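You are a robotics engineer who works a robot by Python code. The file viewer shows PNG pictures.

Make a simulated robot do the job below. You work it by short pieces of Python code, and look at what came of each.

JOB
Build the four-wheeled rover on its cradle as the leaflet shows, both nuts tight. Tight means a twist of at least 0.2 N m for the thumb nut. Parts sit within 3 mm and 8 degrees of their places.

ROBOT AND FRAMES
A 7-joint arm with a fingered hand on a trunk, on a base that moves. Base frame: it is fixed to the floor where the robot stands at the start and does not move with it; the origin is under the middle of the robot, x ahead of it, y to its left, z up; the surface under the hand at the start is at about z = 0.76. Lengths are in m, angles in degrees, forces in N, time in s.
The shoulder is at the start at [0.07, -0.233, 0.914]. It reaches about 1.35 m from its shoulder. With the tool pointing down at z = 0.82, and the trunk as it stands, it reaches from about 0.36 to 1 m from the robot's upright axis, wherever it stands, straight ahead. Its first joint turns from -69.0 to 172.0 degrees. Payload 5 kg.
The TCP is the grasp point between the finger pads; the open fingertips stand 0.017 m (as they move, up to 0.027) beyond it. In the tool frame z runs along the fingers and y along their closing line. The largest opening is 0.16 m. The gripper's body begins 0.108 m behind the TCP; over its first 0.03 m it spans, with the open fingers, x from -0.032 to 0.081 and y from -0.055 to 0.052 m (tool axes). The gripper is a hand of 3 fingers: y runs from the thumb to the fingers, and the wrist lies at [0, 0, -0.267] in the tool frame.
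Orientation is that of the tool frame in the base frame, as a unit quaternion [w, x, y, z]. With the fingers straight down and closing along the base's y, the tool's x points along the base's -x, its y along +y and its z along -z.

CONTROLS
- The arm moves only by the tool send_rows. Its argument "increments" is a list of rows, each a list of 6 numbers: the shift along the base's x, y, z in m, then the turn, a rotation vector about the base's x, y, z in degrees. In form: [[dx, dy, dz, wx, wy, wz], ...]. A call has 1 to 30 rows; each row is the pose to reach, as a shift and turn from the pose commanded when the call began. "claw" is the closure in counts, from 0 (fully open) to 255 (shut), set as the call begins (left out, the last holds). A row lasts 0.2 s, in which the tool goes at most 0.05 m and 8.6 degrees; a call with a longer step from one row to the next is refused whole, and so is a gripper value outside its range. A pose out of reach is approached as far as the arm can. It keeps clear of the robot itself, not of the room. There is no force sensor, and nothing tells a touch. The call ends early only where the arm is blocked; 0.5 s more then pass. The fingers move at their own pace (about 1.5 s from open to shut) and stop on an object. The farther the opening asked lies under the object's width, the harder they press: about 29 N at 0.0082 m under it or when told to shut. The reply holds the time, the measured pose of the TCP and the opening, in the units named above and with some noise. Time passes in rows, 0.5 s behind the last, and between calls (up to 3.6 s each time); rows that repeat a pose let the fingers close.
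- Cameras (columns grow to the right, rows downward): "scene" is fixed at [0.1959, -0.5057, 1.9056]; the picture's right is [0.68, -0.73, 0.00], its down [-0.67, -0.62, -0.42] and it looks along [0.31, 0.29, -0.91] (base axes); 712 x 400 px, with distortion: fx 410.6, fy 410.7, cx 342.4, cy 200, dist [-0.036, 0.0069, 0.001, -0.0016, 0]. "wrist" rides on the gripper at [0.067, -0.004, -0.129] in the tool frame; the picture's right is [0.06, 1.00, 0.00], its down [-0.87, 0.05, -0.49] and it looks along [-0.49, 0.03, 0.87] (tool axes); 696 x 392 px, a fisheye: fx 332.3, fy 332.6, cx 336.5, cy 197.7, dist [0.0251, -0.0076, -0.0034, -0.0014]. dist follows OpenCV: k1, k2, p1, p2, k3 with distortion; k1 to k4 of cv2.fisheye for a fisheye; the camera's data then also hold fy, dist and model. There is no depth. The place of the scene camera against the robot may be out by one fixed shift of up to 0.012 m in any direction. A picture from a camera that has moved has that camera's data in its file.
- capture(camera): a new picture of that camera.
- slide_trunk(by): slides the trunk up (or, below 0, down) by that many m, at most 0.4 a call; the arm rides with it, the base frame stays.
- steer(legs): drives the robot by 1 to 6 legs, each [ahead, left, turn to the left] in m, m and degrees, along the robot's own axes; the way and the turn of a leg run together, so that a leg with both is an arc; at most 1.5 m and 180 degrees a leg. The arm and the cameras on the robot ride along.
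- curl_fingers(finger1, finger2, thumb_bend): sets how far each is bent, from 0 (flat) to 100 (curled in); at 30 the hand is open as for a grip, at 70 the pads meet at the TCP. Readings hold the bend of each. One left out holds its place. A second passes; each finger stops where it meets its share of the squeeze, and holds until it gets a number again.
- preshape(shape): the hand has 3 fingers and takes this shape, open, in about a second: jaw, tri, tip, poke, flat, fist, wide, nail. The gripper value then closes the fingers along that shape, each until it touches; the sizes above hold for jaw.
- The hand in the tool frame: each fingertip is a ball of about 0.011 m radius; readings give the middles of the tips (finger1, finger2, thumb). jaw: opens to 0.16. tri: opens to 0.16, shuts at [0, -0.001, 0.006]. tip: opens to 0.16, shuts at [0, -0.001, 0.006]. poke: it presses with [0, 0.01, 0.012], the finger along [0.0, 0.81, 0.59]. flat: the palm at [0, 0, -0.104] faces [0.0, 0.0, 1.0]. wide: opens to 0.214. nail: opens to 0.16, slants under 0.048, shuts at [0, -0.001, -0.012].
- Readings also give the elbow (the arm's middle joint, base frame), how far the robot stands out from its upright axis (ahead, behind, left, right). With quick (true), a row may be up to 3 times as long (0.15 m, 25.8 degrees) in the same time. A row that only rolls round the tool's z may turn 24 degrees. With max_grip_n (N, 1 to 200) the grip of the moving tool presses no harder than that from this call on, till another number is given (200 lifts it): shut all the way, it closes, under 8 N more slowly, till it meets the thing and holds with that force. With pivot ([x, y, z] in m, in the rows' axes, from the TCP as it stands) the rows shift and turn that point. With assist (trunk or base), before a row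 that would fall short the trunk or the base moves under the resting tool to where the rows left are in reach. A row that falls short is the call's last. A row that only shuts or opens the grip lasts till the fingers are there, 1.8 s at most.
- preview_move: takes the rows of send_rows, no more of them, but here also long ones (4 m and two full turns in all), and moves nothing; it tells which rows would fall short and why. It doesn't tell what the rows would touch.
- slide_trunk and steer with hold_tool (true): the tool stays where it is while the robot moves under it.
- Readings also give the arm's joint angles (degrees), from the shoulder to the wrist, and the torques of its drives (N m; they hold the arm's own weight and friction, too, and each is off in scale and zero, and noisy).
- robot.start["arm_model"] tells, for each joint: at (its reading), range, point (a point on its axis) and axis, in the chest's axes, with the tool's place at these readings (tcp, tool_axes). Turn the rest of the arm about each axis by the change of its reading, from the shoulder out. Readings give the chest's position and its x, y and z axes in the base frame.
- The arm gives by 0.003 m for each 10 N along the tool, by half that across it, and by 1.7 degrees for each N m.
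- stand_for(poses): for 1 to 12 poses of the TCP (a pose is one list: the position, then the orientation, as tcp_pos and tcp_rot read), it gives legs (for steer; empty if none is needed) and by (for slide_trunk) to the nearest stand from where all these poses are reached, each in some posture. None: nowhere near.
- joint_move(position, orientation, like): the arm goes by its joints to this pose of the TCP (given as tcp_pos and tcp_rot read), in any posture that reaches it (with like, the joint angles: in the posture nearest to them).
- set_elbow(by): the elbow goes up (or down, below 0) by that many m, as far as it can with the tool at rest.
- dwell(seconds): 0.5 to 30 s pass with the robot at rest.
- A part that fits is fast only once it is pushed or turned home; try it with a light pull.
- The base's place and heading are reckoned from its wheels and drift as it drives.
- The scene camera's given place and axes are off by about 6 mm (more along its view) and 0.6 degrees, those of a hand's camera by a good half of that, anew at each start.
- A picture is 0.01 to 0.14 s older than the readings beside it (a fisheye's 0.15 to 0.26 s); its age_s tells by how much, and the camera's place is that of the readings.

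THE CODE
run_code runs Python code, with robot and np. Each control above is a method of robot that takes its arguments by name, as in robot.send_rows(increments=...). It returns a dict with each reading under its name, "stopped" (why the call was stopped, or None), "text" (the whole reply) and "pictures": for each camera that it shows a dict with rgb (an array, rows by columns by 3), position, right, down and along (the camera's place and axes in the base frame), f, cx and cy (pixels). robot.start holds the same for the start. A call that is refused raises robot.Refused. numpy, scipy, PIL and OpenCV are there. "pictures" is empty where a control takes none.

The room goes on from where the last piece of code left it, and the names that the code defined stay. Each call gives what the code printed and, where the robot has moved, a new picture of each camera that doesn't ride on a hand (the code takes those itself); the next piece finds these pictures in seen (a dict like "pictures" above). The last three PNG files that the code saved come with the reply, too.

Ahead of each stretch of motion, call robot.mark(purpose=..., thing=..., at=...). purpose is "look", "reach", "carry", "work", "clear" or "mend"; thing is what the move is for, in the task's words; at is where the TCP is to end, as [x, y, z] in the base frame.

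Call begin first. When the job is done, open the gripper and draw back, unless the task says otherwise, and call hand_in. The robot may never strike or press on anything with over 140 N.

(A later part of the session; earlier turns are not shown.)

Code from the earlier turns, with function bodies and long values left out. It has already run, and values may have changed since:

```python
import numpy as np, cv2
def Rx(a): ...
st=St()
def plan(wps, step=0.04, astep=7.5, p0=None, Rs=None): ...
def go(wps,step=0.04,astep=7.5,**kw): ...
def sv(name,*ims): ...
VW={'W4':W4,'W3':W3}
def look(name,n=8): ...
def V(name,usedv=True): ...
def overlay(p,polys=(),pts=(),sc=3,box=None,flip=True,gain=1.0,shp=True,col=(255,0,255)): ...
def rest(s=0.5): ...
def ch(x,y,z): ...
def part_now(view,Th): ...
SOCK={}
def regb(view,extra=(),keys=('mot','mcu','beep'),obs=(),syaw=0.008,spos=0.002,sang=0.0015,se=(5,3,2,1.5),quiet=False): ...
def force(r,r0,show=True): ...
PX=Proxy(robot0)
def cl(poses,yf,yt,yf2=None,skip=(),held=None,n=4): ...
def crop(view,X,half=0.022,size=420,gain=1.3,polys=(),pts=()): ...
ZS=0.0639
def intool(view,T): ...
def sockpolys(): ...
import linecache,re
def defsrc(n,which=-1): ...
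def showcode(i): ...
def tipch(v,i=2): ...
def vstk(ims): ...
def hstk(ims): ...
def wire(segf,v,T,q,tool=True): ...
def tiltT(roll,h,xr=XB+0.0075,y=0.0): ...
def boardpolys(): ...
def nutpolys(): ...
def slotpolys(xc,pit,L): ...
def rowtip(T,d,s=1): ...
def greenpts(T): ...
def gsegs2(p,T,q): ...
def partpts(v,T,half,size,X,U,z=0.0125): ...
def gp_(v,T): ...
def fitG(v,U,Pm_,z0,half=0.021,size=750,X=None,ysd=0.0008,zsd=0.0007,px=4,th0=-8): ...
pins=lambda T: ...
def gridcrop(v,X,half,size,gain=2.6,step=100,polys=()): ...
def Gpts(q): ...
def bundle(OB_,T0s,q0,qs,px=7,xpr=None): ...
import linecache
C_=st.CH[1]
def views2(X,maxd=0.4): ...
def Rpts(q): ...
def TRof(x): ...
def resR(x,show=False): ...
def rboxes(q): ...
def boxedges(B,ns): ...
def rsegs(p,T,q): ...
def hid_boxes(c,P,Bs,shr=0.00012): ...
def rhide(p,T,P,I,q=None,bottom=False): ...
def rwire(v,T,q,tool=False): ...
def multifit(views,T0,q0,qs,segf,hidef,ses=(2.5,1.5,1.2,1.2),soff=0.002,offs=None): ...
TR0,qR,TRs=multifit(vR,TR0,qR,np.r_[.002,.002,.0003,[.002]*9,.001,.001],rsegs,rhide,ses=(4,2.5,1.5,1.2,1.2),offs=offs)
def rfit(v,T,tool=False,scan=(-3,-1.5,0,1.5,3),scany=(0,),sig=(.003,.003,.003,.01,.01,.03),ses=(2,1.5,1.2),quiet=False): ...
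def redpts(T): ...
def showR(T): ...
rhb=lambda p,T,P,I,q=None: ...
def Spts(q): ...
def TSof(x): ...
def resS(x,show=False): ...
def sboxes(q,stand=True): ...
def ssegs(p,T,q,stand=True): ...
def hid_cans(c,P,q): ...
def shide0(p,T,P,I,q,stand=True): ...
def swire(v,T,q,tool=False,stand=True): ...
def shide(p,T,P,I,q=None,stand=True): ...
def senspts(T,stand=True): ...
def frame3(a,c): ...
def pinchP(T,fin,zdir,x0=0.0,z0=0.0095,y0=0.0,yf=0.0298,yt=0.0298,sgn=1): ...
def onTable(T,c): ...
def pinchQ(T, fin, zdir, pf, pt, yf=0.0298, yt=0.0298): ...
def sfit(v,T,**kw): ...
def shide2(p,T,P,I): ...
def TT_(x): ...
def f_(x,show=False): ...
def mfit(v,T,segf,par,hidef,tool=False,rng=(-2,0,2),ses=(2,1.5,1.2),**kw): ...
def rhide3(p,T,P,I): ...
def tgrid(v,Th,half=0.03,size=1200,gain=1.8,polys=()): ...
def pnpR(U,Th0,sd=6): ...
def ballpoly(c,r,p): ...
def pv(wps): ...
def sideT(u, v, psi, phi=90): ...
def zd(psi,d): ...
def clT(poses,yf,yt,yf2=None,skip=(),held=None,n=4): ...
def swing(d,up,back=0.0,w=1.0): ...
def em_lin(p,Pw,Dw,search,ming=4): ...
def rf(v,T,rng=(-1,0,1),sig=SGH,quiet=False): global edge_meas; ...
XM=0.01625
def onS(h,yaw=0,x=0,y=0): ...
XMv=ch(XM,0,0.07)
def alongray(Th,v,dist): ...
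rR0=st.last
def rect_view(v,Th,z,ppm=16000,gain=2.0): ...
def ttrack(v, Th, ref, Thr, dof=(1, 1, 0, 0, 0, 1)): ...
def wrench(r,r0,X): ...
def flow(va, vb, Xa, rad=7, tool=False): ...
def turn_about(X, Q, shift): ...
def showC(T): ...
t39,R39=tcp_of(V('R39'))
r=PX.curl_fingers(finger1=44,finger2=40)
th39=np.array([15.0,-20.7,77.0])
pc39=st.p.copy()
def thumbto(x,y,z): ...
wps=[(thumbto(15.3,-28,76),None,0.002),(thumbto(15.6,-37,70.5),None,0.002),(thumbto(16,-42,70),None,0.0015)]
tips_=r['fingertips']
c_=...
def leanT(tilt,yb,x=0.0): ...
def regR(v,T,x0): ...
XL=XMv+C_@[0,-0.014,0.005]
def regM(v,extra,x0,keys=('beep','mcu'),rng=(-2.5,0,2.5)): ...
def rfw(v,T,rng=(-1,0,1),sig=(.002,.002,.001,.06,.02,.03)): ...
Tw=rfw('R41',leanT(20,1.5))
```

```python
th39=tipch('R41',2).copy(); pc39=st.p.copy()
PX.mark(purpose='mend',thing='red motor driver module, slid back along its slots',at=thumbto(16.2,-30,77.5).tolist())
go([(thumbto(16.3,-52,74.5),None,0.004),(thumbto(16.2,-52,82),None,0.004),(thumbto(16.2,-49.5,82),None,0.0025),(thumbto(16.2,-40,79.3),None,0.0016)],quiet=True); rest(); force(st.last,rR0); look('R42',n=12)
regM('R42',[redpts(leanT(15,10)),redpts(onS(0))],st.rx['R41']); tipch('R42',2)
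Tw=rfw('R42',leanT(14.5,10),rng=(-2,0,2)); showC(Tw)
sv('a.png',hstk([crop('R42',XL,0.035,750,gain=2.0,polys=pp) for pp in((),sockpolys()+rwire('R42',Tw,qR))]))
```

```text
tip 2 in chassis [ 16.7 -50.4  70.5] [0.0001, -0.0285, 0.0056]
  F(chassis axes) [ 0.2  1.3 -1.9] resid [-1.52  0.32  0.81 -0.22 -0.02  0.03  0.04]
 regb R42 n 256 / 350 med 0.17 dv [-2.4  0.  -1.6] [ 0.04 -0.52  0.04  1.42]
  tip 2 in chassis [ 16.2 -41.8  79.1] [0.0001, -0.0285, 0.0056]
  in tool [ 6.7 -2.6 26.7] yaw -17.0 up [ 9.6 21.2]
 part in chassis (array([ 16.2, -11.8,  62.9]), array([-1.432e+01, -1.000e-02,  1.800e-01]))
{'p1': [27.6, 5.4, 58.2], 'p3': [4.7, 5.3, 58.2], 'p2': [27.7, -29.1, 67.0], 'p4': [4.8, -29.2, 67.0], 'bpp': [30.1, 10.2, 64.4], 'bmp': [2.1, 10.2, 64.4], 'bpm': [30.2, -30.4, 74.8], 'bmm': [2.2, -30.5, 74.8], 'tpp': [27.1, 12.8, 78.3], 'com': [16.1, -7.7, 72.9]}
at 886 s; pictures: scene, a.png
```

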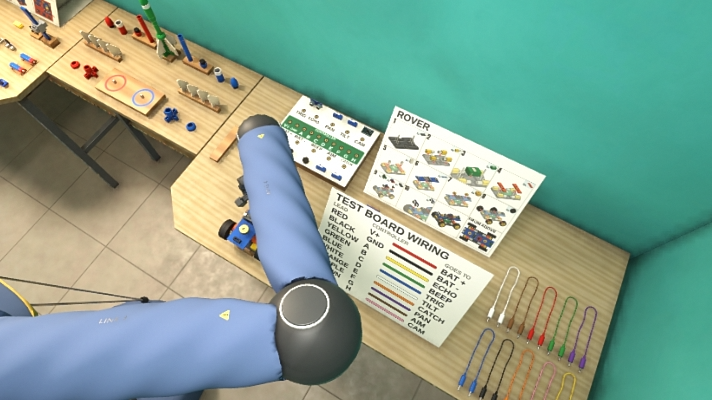

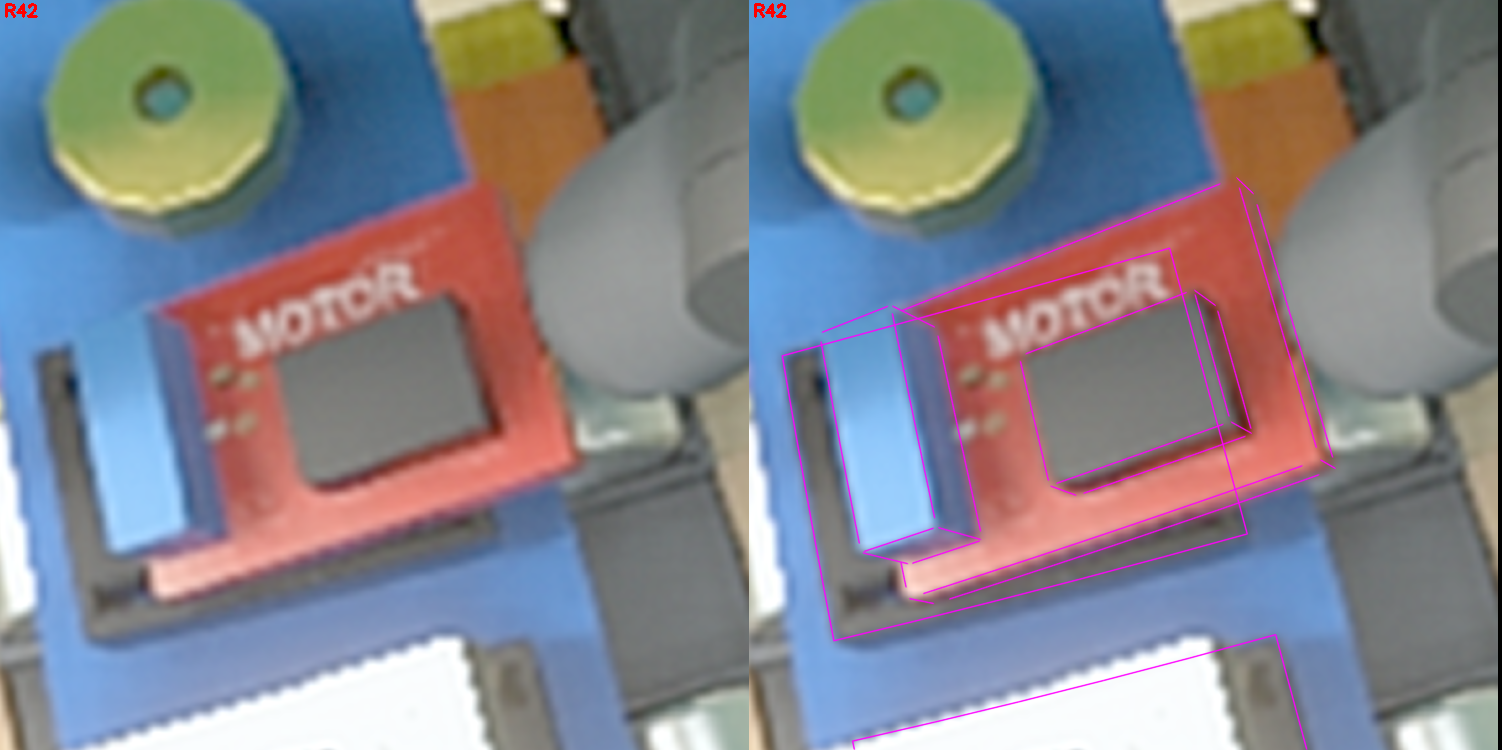

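```python
for n in ['thumbto','go','gov','send','plan','look','rest','force','tipch','regM','rfw','leanT','onS','redpts','rwire','cl','tool_for','showC','claw_for','tipat']:
    try:
        print(defsrc(n))
    except Exception as e:
        print(n,'ERR',e)
    print('-----')
```

```text
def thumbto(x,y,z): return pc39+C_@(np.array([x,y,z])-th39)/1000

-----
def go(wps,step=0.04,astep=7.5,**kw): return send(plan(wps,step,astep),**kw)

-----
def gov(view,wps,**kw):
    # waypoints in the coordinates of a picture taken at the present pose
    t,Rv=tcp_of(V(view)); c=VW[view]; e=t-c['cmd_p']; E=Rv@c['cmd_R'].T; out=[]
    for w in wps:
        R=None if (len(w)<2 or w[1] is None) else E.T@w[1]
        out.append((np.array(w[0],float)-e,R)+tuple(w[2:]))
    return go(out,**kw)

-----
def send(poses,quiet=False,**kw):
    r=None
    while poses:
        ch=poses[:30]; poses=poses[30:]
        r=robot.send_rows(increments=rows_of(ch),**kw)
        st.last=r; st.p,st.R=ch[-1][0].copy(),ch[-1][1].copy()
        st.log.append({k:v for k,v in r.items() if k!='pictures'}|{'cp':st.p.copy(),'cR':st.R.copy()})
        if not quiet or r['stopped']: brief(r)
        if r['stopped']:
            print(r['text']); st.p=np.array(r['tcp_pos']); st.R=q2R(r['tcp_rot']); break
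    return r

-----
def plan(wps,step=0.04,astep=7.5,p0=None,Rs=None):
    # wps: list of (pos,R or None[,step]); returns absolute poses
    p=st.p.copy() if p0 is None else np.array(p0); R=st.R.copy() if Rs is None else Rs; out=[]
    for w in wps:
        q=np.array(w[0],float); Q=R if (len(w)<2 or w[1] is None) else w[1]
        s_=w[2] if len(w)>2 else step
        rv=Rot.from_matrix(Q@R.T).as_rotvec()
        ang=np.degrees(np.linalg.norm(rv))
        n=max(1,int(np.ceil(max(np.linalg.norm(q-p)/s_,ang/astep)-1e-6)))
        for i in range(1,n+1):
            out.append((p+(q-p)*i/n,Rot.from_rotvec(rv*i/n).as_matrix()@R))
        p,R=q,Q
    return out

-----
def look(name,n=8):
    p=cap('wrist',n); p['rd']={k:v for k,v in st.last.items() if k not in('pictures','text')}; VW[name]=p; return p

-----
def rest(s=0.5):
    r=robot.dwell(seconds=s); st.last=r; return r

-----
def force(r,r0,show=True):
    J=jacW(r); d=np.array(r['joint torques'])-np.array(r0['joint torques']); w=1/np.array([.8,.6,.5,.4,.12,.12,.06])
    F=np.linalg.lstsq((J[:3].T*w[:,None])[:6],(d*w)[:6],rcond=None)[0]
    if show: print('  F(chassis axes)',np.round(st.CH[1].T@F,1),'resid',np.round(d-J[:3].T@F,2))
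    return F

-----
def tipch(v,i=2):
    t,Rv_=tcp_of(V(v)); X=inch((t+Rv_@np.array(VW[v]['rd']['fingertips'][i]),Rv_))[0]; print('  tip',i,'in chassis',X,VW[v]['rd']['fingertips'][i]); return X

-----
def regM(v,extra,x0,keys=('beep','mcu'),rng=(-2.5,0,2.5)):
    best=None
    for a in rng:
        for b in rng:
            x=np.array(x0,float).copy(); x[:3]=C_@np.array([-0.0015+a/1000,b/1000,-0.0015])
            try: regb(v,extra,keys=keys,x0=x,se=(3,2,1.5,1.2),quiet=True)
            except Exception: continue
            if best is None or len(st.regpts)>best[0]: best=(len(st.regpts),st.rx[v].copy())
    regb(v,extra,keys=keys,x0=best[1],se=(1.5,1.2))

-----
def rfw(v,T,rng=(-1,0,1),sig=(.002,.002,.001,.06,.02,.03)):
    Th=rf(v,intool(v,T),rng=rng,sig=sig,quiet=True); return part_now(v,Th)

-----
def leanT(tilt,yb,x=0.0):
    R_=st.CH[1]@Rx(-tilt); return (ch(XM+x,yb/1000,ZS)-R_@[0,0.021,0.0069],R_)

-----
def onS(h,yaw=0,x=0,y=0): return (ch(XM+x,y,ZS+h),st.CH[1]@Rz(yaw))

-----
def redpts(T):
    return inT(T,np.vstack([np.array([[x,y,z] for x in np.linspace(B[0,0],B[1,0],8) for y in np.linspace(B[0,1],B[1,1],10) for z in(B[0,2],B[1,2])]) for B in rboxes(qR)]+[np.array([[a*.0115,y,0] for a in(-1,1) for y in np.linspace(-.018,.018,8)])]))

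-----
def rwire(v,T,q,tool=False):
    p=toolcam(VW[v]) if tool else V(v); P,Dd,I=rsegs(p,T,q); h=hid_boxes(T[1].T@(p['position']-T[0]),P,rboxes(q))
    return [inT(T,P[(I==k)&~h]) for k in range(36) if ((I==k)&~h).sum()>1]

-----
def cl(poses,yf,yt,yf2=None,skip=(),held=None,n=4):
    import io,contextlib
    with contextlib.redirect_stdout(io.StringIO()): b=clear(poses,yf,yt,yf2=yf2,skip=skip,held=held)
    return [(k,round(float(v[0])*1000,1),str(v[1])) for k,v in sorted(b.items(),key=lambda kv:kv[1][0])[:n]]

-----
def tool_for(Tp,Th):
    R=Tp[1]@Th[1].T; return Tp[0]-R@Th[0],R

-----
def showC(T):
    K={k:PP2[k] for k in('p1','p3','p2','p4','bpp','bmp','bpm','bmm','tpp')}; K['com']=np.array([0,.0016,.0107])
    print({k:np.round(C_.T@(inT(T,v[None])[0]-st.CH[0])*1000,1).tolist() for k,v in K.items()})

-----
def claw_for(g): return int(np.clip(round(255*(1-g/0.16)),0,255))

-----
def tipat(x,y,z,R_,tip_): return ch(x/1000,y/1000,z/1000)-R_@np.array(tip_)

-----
at 886 s; pictures: none, as the robot has not moved
```

```python
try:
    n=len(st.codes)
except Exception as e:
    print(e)
print(defsrc('showcode')); print(defsrc('defsrc'))
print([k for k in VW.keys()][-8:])
print(defsrc('sv')); print(defsrc('overlay')); print(defsrc('crop')); print(defsrc('tc'))
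```

```text
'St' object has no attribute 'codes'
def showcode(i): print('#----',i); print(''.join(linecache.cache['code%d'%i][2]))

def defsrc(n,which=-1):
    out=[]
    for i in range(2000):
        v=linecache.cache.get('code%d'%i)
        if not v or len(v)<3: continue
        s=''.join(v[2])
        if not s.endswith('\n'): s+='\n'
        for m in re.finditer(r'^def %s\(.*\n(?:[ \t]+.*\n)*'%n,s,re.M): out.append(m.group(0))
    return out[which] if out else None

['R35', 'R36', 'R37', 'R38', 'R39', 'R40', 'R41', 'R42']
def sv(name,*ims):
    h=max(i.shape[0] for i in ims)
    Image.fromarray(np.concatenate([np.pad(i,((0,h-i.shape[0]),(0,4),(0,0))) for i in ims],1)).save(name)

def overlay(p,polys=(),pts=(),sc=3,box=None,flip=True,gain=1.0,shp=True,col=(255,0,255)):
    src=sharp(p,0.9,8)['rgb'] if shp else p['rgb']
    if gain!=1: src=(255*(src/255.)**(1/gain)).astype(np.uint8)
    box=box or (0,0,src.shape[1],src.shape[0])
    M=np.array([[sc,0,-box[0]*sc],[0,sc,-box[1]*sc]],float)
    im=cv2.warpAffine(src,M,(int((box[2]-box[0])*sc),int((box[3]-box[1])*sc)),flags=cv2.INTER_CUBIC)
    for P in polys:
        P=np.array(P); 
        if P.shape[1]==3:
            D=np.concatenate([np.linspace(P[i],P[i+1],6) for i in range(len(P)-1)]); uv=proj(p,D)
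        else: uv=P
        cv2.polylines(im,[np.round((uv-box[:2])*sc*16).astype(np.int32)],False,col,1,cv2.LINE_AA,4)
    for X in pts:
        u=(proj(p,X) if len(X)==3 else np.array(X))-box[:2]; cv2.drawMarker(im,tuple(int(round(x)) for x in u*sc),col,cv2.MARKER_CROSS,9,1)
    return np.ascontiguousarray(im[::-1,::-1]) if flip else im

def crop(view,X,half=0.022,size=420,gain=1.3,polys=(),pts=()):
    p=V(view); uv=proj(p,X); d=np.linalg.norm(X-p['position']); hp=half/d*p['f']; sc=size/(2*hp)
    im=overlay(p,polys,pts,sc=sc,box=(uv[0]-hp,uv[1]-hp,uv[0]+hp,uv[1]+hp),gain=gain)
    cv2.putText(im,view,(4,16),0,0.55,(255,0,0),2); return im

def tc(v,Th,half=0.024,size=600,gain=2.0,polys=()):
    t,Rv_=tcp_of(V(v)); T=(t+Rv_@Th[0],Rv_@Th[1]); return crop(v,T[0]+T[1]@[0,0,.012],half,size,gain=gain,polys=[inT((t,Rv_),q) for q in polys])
at 886 s; pictures: none, as the robot has not moved
```

```python
look('R43',n=12)
st.rx['R43']=st.rx['R42'].copy()
regM('R43',[redpts(leanT(14.5,10)),redpts(onS(0))],st.rx['R42']); tipch('R43',2)
Tw=rfw('R43',leanT(14.5,10),rng=(-2,0,2)); showC(Tw)
sv('a.png',hstk([crop('R43',XL,0.04,750,gain=2.0,polys=pp) for pp in((),sockpolys()+rwire('R43',Tw,qR))]))
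sv('b.png',overlay(V('R43'),sc=2,gain=1.6))
print(st.last['fingertips'],st.last['bend']); print(np.round(C_.T@st.R,3))
```

```text
regb R43 n 257 / 348 med 0.18 dv [-2.4  0.  -1.7] [ 0.04 -0.53  0.04  1.42]
  tip 2 in chassis [ 16.1 -41.8  79.1] [0.0001, -0.0285, 0.0056]
  in tool [ 6.7 -2.6 26.7] yaw -17.0 up [ 9.6 21.2]
 part in chassis (array([ 16.2, -11.8,  62.8]), array([-14.3 ,   0.02,   0.24]))
{'p1': [27.6, 5.4, 58.1], 'p3': [4.7, 5.3, 58.1], 'p2': [27.7, -29.1, 66.9], 'p4': [4.8, -29.2, 66.9], 'bpp': [30.1, 10.3, 64.3], 'bmp': [2.1, 10.2, 64.3], 'bpm': [30.3, -30.4, 74.7], 'bmm': [2.3, -30.5, 74.7], 'tpp': [27.1, 12.8, 78.2], 'com': [16.2, -7.6, 72.8]}
[[0.0154, 0.0617, 0.0062], [-0.0156, 0.0712, 0.0055], [0.0001, -0.0285, 0.0056]] [44.0, 40.0, 62.0]
[[-0.946  0.317 -0.06 ]
 [ 0.304  0.939  0.163]
 [ 0.108  0.136 -0.985]]
at 886 s; pictures: a.png, b.png
```

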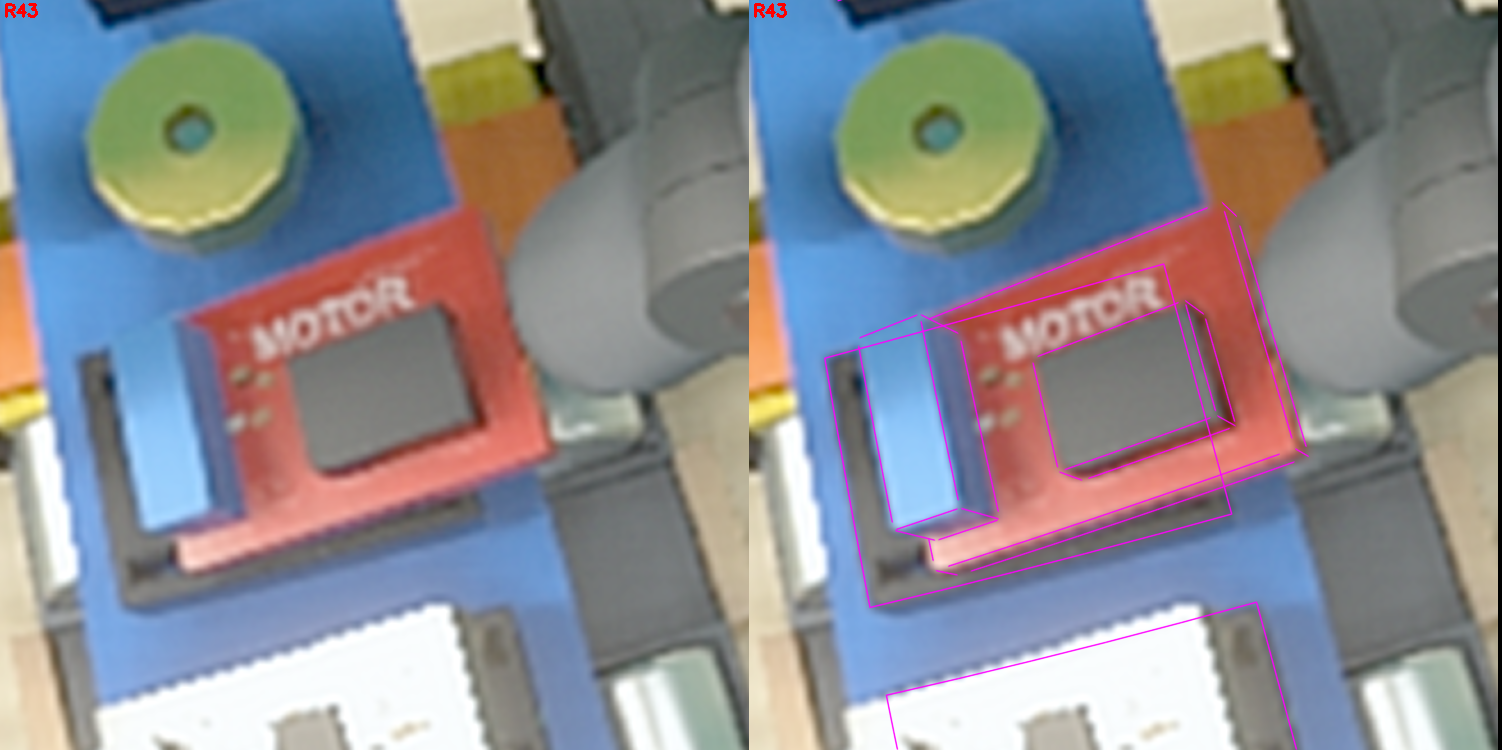

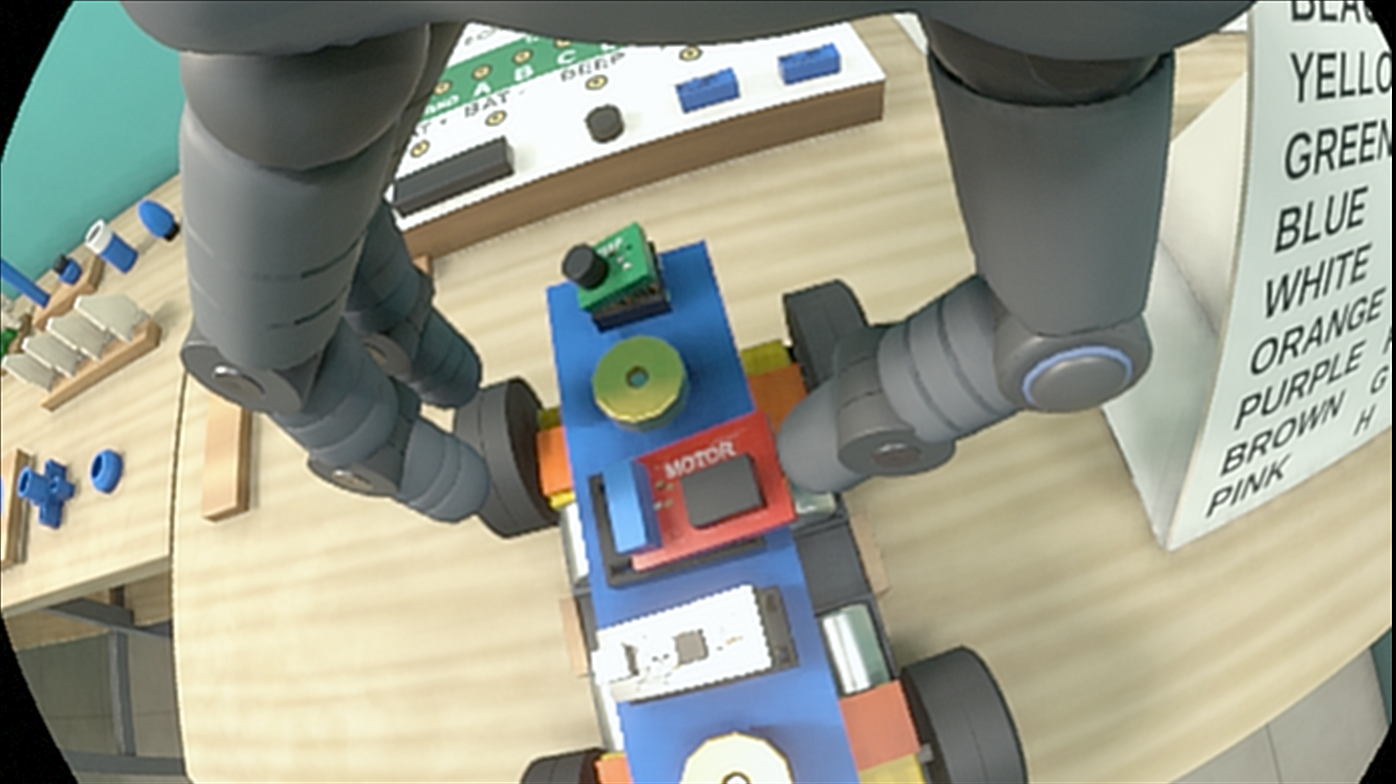

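```python
print(SOCK)
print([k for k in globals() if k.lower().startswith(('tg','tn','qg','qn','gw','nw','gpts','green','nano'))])
sv('a.png',hstk([crop('R43',ch(0.088,0,0.068),0.03,750,gain=1.6,polys=pp) for pp in((),sockpolys())]))
sv('b.png',hstk([crop('R43',ch(-0.018,0,0.068),0.035,750,gain=1.0,polys=pp) for pp in((),sockpolys())]))
```

```text
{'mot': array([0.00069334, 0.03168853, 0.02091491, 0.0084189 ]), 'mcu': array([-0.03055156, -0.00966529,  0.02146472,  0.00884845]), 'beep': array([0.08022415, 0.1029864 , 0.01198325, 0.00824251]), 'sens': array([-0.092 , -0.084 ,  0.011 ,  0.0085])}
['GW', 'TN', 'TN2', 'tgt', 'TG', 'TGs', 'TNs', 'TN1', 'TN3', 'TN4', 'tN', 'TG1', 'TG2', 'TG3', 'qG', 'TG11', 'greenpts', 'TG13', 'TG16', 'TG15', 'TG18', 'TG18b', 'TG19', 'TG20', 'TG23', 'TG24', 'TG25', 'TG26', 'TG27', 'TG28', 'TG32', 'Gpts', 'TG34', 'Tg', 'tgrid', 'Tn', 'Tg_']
at 886 s; pictures: a.png, b.png
```

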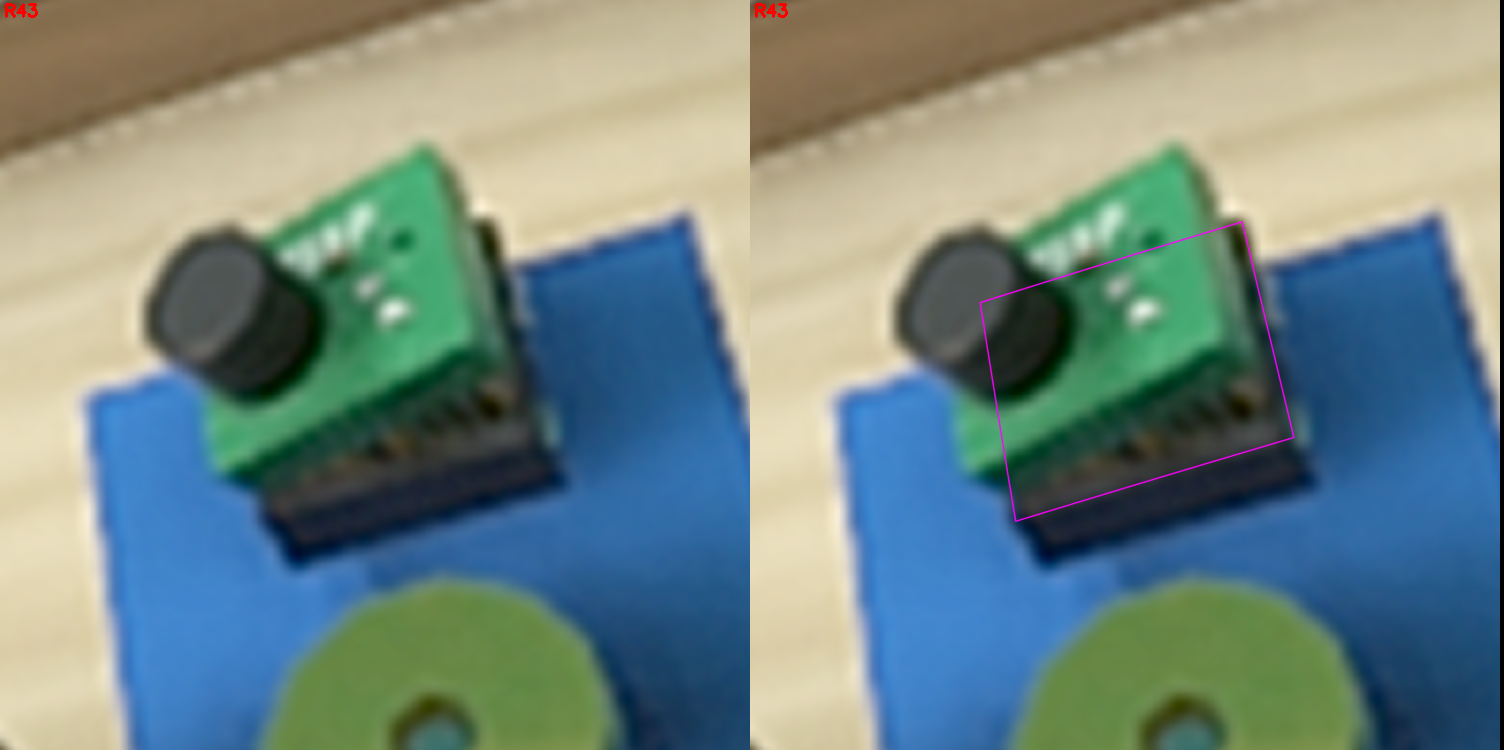

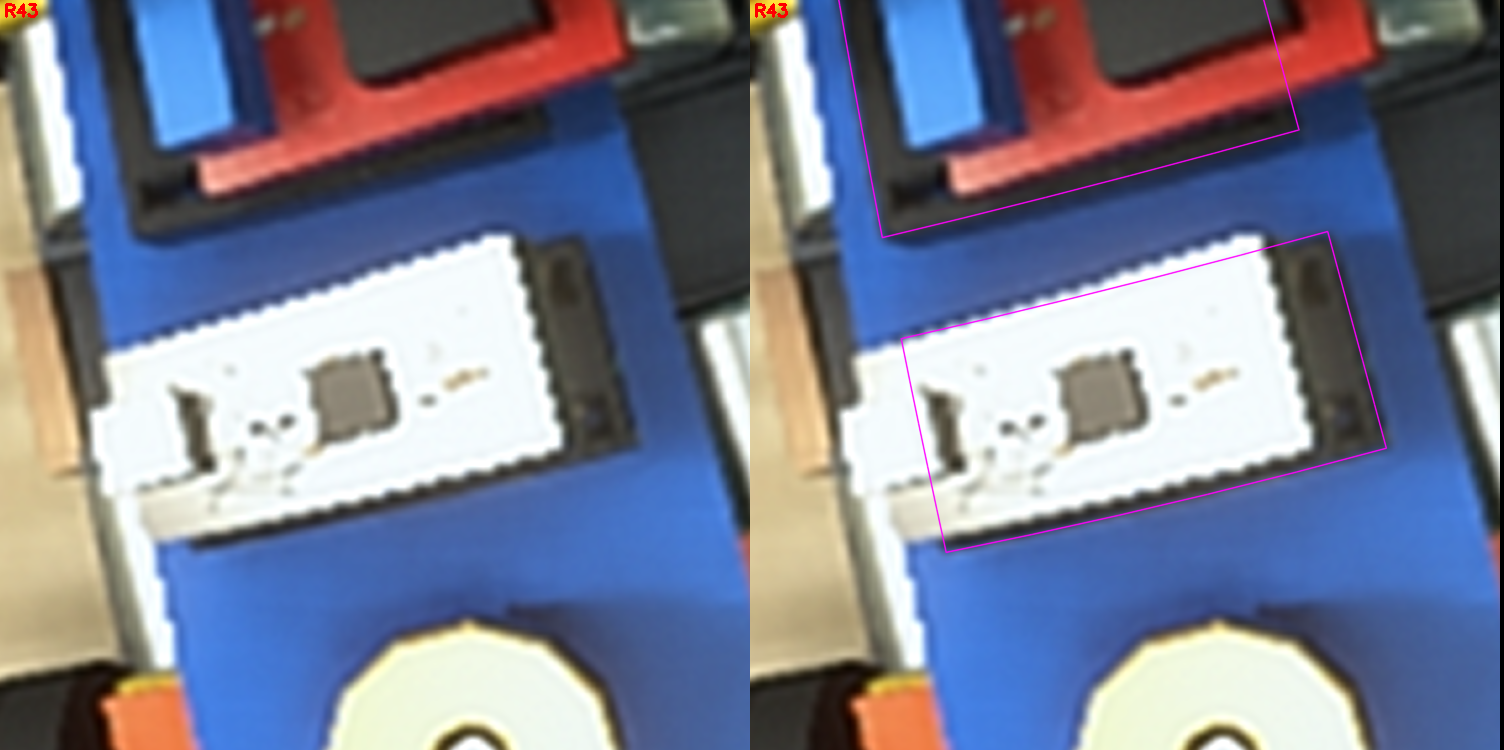

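```python
ks=list(VW.keys()); i0=ks.index('R1') if 'R1' in ks else 0
print(ks[i0-45:])
for k in ks[-16:]: print(k,VW[k]['rd'].get('time') if 'rd' in VW[k] else None,end='; ')
vs=['R30','R31','R32','R33','R34','R35','R36','R37','R38','R39','R40','R41']
ims=[crop(v,ch(0.088,0,0.068),0.025,370,gain=1.6) for v in vs]
sv('a.png',vstk([hstk(ims[i:i+4]) for i in (0,4,8)]))
ims=[crop(v,ch(-0.02,0,0.068),0.035,370,gain=1.0) for v in vs]
sv('b.png',vstk([hstk(ims[i:i+4]) for i in (0,4,8)]))
```

```text
['Q22', 'Q23', 'Q24', 'Q25', 'Q26', 'G7', 'G8', 'G9', 'G10', 'G11', 'G12', 'G13', 'G14', 'G15', 'G16', 'G17', 'G18', 'G19', 'G20', 'G21', 'G22', 'tmp0', 'tmp1', 'tmp2', 'tmp3', 'tmp4', 'tmp5', 'G23', 'G24', 'G25', 'G26', 'G27', 'G28', 'G29', 'G30', 'G31', 'G32', 'G33', 'G34', 'G35', 'G36', 'G37', 'G38', 'G39', 'G40', 'R1', 'R2', 'R3', 'R4', 'R5', 'R6', 'R7', 'R8', 'R9', 'R10', 'Sc9', 'R11', 'R12', 'R13', 'R14', 'R15', 'R16', 'R17', 'R18', 'R19', 'R20', 'R21', 'R22', 'R23', 'R24', 'R25', 'R26', 'R27', 'R28', 'R29', 'R30', 'R31', 'R32', 'R33', 'R34', 'R35', 'R36', 'R37', 'R38', 'R39', 'R40', 'R41', 'R42', 'R43']
R28 None; R29 None; R30 None; R31 None; R32 None; R33 None; R34 None; R35 None; R36 None; R37 None; R38 None; R39 None; R40 None; R41 None; R42 None; R43 None;
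at 886 s; pictures: a.png, b.png
```

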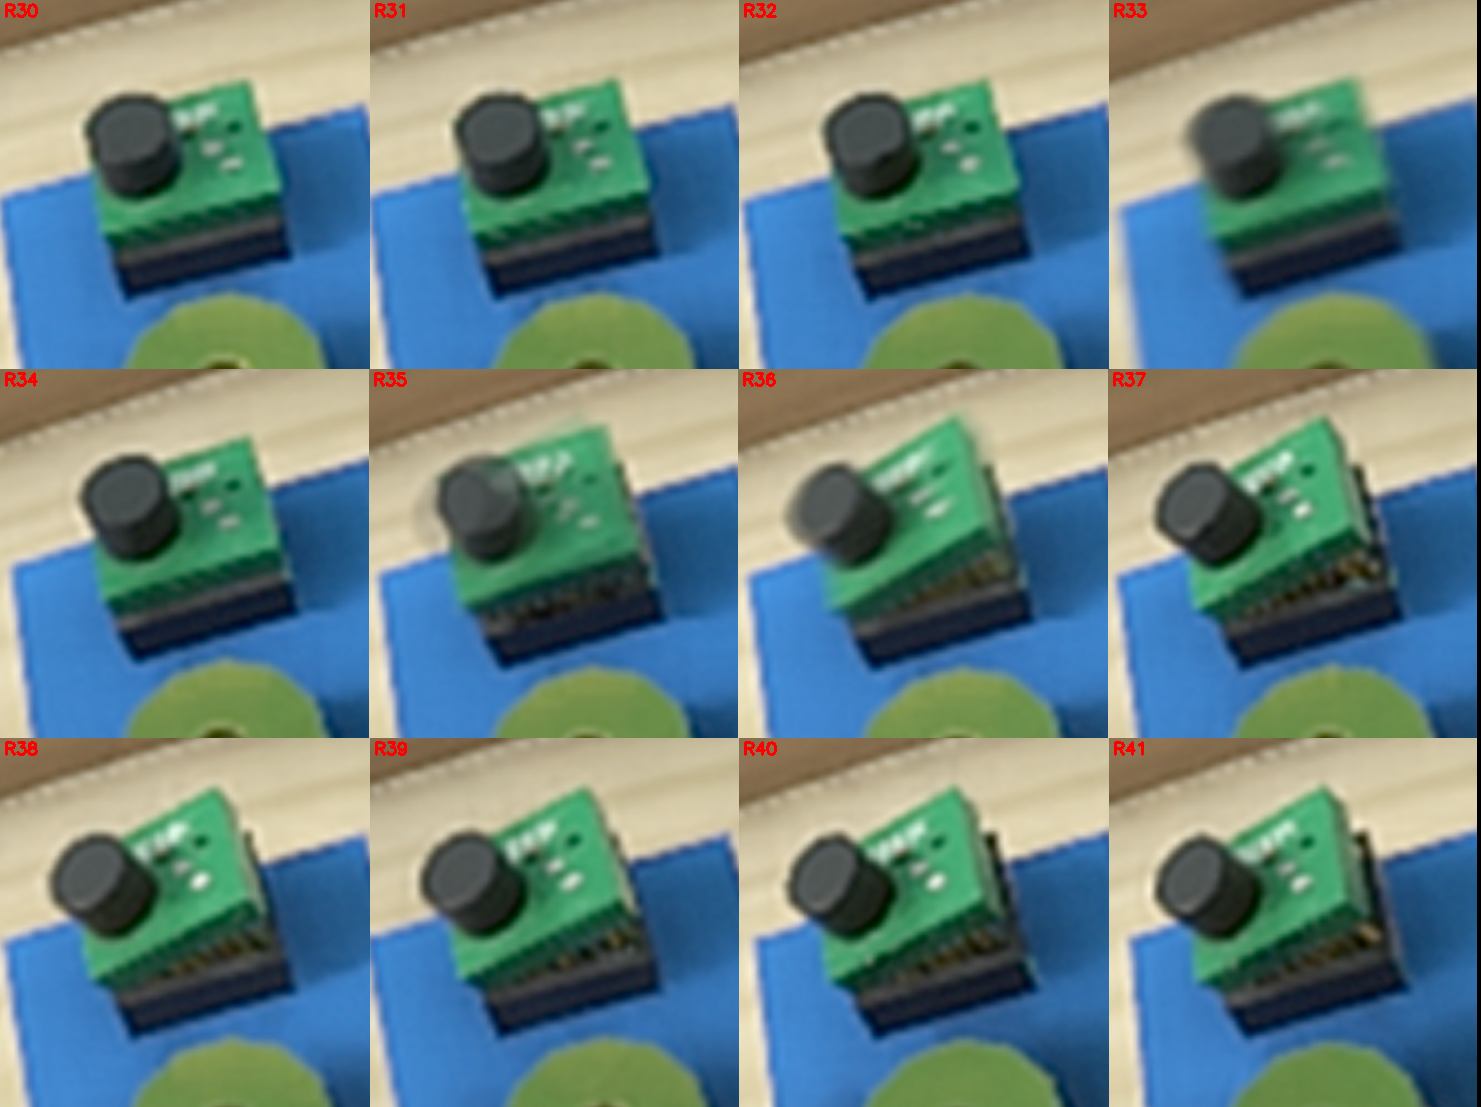

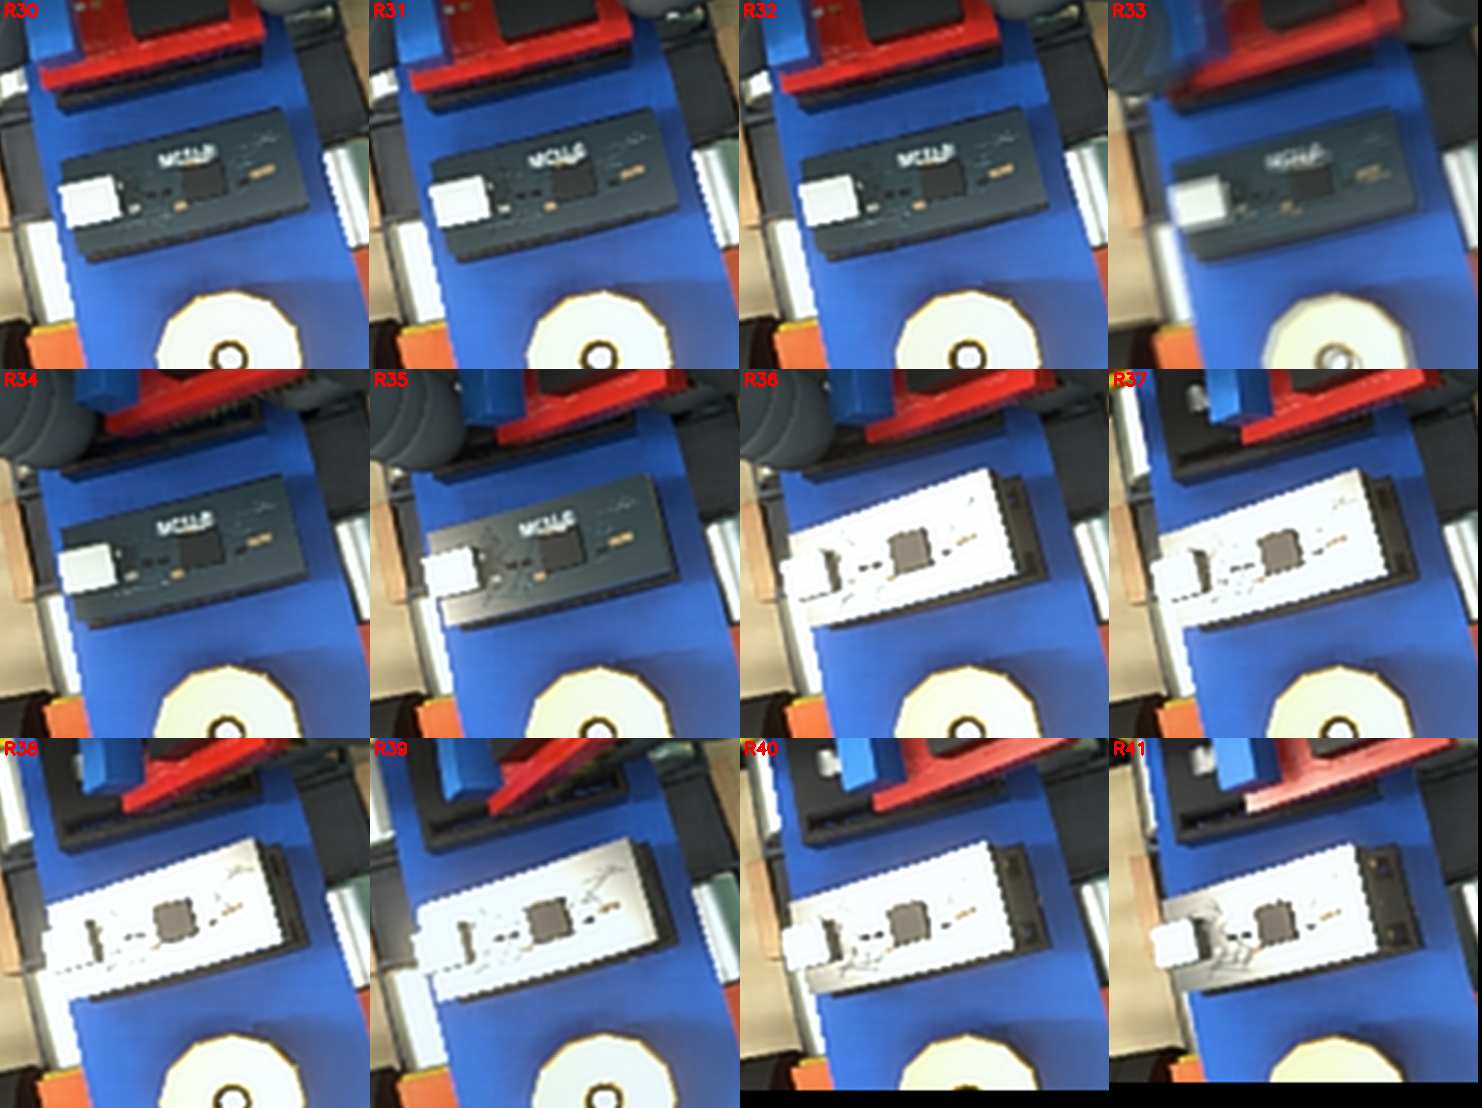

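```python
hits=[]
for i in range(530,566):
    v=linecache.cache.get('code%d'%i)
    if not v or len(v)<3: continue
    s=''.join(v[2])
    if re.search(r"look\('R3[0-8]'",s): hits.append(i)
print(hits)
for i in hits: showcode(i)
for k in ['R%d'%j for j in range(29,44)]:
    rd=VW[k]['rd']; print(k,{a:rd[a] for a in rd if a in('t','time_s','bend','opening')})
print(list(VW['R35']['rd'].keys()))
```

```text
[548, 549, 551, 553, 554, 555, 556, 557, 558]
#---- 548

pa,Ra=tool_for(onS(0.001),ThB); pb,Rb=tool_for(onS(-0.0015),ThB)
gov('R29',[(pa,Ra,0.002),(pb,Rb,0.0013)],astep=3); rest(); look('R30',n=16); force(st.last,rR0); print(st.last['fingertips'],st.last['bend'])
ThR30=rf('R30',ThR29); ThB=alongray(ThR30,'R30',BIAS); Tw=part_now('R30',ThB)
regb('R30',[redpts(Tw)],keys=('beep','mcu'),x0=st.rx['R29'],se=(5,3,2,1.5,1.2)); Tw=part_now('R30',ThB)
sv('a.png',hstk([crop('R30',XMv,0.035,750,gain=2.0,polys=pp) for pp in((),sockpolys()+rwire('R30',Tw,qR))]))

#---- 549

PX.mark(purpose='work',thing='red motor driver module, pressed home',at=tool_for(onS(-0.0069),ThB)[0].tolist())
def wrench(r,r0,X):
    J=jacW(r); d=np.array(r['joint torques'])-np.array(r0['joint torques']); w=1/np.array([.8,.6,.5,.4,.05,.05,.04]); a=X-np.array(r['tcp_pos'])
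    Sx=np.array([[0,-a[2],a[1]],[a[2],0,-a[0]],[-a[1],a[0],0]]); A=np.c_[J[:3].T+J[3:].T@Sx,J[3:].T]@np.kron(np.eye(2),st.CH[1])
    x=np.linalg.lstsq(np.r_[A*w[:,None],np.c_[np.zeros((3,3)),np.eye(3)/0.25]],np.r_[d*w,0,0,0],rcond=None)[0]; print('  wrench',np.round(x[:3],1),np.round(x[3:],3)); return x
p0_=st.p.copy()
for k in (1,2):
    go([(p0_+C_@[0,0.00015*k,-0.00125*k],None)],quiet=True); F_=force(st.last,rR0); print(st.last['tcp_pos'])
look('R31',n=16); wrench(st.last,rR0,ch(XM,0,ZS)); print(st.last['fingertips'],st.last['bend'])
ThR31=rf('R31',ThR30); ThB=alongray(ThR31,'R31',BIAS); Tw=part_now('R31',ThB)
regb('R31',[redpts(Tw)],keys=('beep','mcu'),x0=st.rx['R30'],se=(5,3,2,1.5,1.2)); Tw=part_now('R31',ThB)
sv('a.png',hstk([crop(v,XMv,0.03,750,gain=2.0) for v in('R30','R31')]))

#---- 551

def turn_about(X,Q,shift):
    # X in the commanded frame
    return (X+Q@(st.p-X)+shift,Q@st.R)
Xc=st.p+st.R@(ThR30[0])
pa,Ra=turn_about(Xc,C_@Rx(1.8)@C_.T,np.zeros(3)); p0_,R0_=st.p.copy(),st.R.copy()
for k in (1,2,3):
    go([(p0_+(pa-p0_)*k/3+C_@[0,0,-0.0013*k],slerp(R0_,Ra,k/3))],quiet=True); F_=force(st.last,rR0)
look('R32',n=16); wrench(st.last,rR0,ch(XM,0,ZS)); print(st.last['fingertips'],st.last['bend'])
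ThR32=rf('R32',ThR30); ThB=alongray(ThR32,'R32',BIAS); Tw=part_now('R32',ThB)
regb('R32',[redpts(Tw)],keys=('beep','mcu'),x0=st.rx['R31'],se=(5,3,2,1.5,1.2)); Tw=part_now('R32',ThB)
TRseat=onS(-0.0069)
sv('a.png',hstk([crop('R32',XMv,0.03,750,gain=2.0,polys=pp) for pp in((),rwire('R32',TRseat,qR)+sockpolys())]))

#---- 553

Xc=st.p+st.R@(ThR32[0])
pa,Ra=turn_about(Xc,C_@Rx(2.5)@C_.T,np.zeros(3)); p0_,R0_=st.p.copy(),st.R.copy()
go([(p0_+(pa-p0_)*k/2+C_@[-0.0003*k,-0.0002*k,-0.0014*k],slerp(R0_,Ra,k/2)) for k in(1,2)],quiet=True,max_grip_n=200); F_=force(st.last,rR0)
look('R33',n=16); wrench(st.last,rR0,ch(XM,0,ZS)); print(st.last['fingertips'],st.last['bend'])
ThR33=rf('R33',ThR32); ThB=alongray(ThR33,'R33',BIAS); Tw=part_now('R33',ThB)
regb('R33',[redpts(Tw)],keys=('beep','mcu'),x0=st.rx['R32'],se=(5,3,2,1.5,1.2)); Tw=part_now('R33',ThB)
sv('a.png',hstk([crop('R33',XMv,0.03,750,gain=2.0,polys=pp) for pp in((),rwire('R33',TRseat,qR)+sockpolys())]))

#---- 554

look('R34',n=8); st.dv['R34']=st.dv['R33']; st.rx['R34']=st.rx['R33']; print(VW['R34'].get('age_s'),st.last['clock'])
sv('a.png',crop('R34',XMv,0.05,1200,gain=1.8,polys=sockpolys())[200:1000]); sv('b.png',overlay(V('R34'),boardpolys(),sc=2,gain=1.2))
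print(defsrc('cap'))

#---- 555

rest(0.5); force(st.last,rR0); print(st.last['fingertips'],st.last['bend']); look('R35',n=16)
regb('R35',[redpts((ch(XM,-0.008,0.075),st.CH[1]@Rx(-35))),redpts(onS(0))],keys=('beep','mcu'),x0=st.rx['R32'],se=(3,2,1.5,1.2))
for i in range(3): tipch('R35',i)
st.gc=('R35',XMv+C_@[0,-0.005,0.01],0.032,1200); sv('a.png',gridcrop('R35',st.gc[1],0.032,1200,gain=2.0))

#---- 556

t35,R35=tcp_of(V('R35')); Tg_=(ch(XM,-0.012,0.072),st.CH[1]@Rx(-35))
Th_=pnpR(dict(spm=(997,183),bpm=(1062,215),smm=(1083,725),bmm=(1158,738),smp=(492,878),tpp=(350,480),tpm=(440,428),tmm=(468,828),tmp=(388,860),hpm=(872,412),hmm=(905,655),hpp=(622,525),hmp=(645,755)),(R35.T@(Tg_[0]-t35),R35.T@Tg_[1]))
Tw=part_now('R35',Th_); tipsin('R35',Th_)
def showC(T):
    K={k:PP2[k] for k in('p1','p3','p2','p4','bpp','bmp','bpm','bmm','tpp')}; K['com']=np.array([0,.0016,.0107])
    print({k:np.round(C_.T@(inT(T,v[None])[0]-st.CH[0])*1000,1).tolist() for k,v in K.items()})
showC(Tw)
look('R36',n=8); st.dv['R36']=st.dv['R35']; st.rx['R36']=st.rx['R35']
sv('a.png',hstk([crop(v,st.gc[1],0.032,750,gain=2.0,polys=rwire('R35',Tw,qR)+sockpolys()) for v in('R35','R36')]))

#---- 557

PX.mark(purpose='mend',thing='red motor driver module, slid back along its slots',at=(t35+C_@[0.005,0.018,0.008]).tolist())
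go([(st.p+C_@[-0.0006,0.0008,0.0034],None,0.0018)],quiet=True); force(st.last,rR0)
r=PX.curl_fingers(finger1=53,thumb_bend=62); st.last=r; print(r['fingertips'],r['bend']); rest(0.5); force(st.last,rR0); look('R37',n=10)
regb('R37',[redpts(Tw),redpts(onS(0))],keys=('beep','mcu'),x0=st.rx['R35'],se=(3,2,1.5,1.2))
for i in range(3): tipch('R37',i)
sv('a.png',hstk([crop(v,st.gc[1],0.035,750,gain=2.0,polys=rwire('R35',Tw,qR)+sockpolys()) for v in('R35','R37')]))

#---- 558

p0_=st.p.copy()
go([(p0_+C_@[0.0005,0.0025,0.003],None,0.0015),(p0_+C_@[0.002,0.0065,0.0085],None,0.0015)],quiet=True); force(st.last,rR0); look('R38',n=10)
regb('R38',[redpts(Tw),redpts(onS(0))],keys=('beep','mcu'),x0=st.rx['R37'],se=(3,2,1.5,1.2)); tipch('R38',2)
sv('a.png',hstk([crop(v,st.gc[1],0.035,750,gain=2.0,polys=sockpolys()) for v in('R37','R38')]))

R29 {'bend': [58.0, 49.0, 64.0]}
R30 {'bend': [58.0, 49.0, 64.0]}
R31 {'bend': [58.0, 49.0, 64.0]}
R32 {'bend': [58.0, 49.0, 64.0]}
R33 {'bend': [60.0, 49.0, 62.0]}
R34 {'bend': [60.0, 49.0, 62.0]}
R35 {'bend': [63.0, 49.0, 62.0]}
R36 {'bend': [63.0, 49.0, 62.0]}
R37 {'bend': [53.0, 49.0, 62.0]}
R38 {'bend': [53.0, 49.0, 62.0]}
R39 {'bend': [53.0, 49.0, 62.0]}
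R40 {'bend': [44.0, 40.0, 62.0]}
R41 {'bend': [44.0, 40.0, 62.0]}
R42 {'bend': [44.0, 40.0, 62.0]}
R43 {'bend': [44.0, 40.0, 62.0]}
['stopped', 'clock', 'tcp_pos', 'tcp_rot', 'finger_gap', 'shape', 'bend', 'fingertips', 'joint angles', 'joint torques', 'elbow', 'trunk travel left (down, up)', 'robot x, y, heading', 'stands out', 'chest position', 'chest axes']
at 886 s; pictures: none, as the robot has not moved
```

```python
sv('a.png',vstk([overlay(V(v),sc=2,gain=1.6) for v in('R32','R34')]))
sv('b.png',vstk([overlay(V(v),sc=2,gain=1.6) for v in('R36','R43')]))
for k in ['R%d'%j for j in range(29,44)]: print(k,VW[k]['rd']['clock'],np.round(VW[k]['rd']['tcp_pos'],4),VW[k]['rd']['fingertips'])
print(defsrc('cap'))
```

```text
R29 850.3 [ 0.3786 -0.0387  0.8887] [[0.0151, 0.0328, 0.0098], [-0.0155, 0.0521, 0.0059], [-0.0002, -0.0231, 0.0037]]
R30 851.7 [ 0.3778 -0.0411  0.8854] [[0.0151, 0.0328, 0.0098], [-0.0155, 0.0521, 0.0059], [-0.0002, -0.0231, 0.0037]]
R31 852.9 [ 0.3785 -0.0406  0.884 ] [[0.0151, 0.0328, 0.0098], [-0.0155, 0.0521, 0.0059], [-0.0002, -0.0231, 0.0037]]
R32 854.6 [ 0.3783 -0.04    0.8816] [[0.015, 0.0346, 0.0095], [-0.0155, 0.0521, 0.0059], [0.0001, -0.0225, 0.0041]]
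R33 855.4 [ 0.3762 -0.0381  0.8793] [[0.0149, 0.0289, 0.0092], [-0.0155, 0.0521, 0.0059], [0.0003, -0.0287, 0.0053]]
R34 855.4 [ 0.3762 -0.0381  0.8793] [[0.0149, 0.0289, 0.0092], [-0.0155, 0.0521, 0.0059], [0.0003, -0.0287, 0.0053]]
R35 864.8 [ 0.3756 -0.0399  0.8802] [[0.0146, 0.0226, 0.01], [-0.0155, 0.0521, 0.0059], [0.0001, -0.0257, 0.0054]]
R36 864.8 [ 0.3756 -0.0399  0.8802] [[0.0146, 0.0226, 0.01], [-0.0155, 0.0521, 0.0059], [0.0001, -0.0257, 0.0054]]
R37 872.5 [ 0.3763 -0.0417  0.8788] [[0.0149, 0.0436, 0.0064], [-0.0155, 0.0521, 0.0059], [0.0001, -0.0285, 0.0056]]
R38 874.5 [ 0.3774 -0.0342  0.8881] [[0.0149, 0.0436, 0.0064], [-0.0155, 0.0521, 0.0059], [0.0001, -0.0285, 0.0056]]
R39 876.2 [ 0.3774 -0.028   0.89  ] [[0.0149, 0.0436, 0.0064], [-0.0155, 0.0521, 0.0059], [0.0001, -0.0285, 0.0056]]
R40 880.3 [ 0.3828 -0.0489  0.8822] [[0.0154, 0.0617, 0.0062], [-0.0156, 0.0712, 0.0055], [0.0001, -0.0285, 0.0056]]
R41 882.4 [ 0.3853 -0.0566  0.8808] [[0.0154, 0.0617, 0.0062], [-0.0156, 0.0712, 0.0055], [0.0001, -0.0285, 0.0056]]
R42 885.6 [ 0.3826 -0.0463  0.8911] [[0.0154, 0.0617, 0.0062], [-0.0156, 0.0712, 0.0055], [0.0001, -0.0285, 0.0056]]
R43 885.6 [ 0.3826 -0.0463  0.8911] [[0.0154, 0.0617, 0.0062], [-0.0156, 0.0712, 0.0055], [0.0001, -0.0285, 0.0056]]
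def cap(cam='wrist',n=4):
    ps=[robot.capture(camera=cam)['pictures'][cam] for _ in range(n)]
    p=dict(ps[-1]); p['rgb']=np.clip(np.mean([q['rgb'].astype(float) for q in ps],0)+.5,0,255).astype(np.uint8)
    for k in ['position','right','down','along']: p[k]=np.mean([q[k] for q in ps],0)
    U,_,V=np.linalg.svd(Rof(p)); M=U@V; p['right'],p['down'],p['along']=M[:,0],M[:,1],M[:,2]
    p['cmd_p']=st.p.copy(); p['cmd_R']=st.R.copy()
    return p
at 886 s; pictures: a.png, b.png
```

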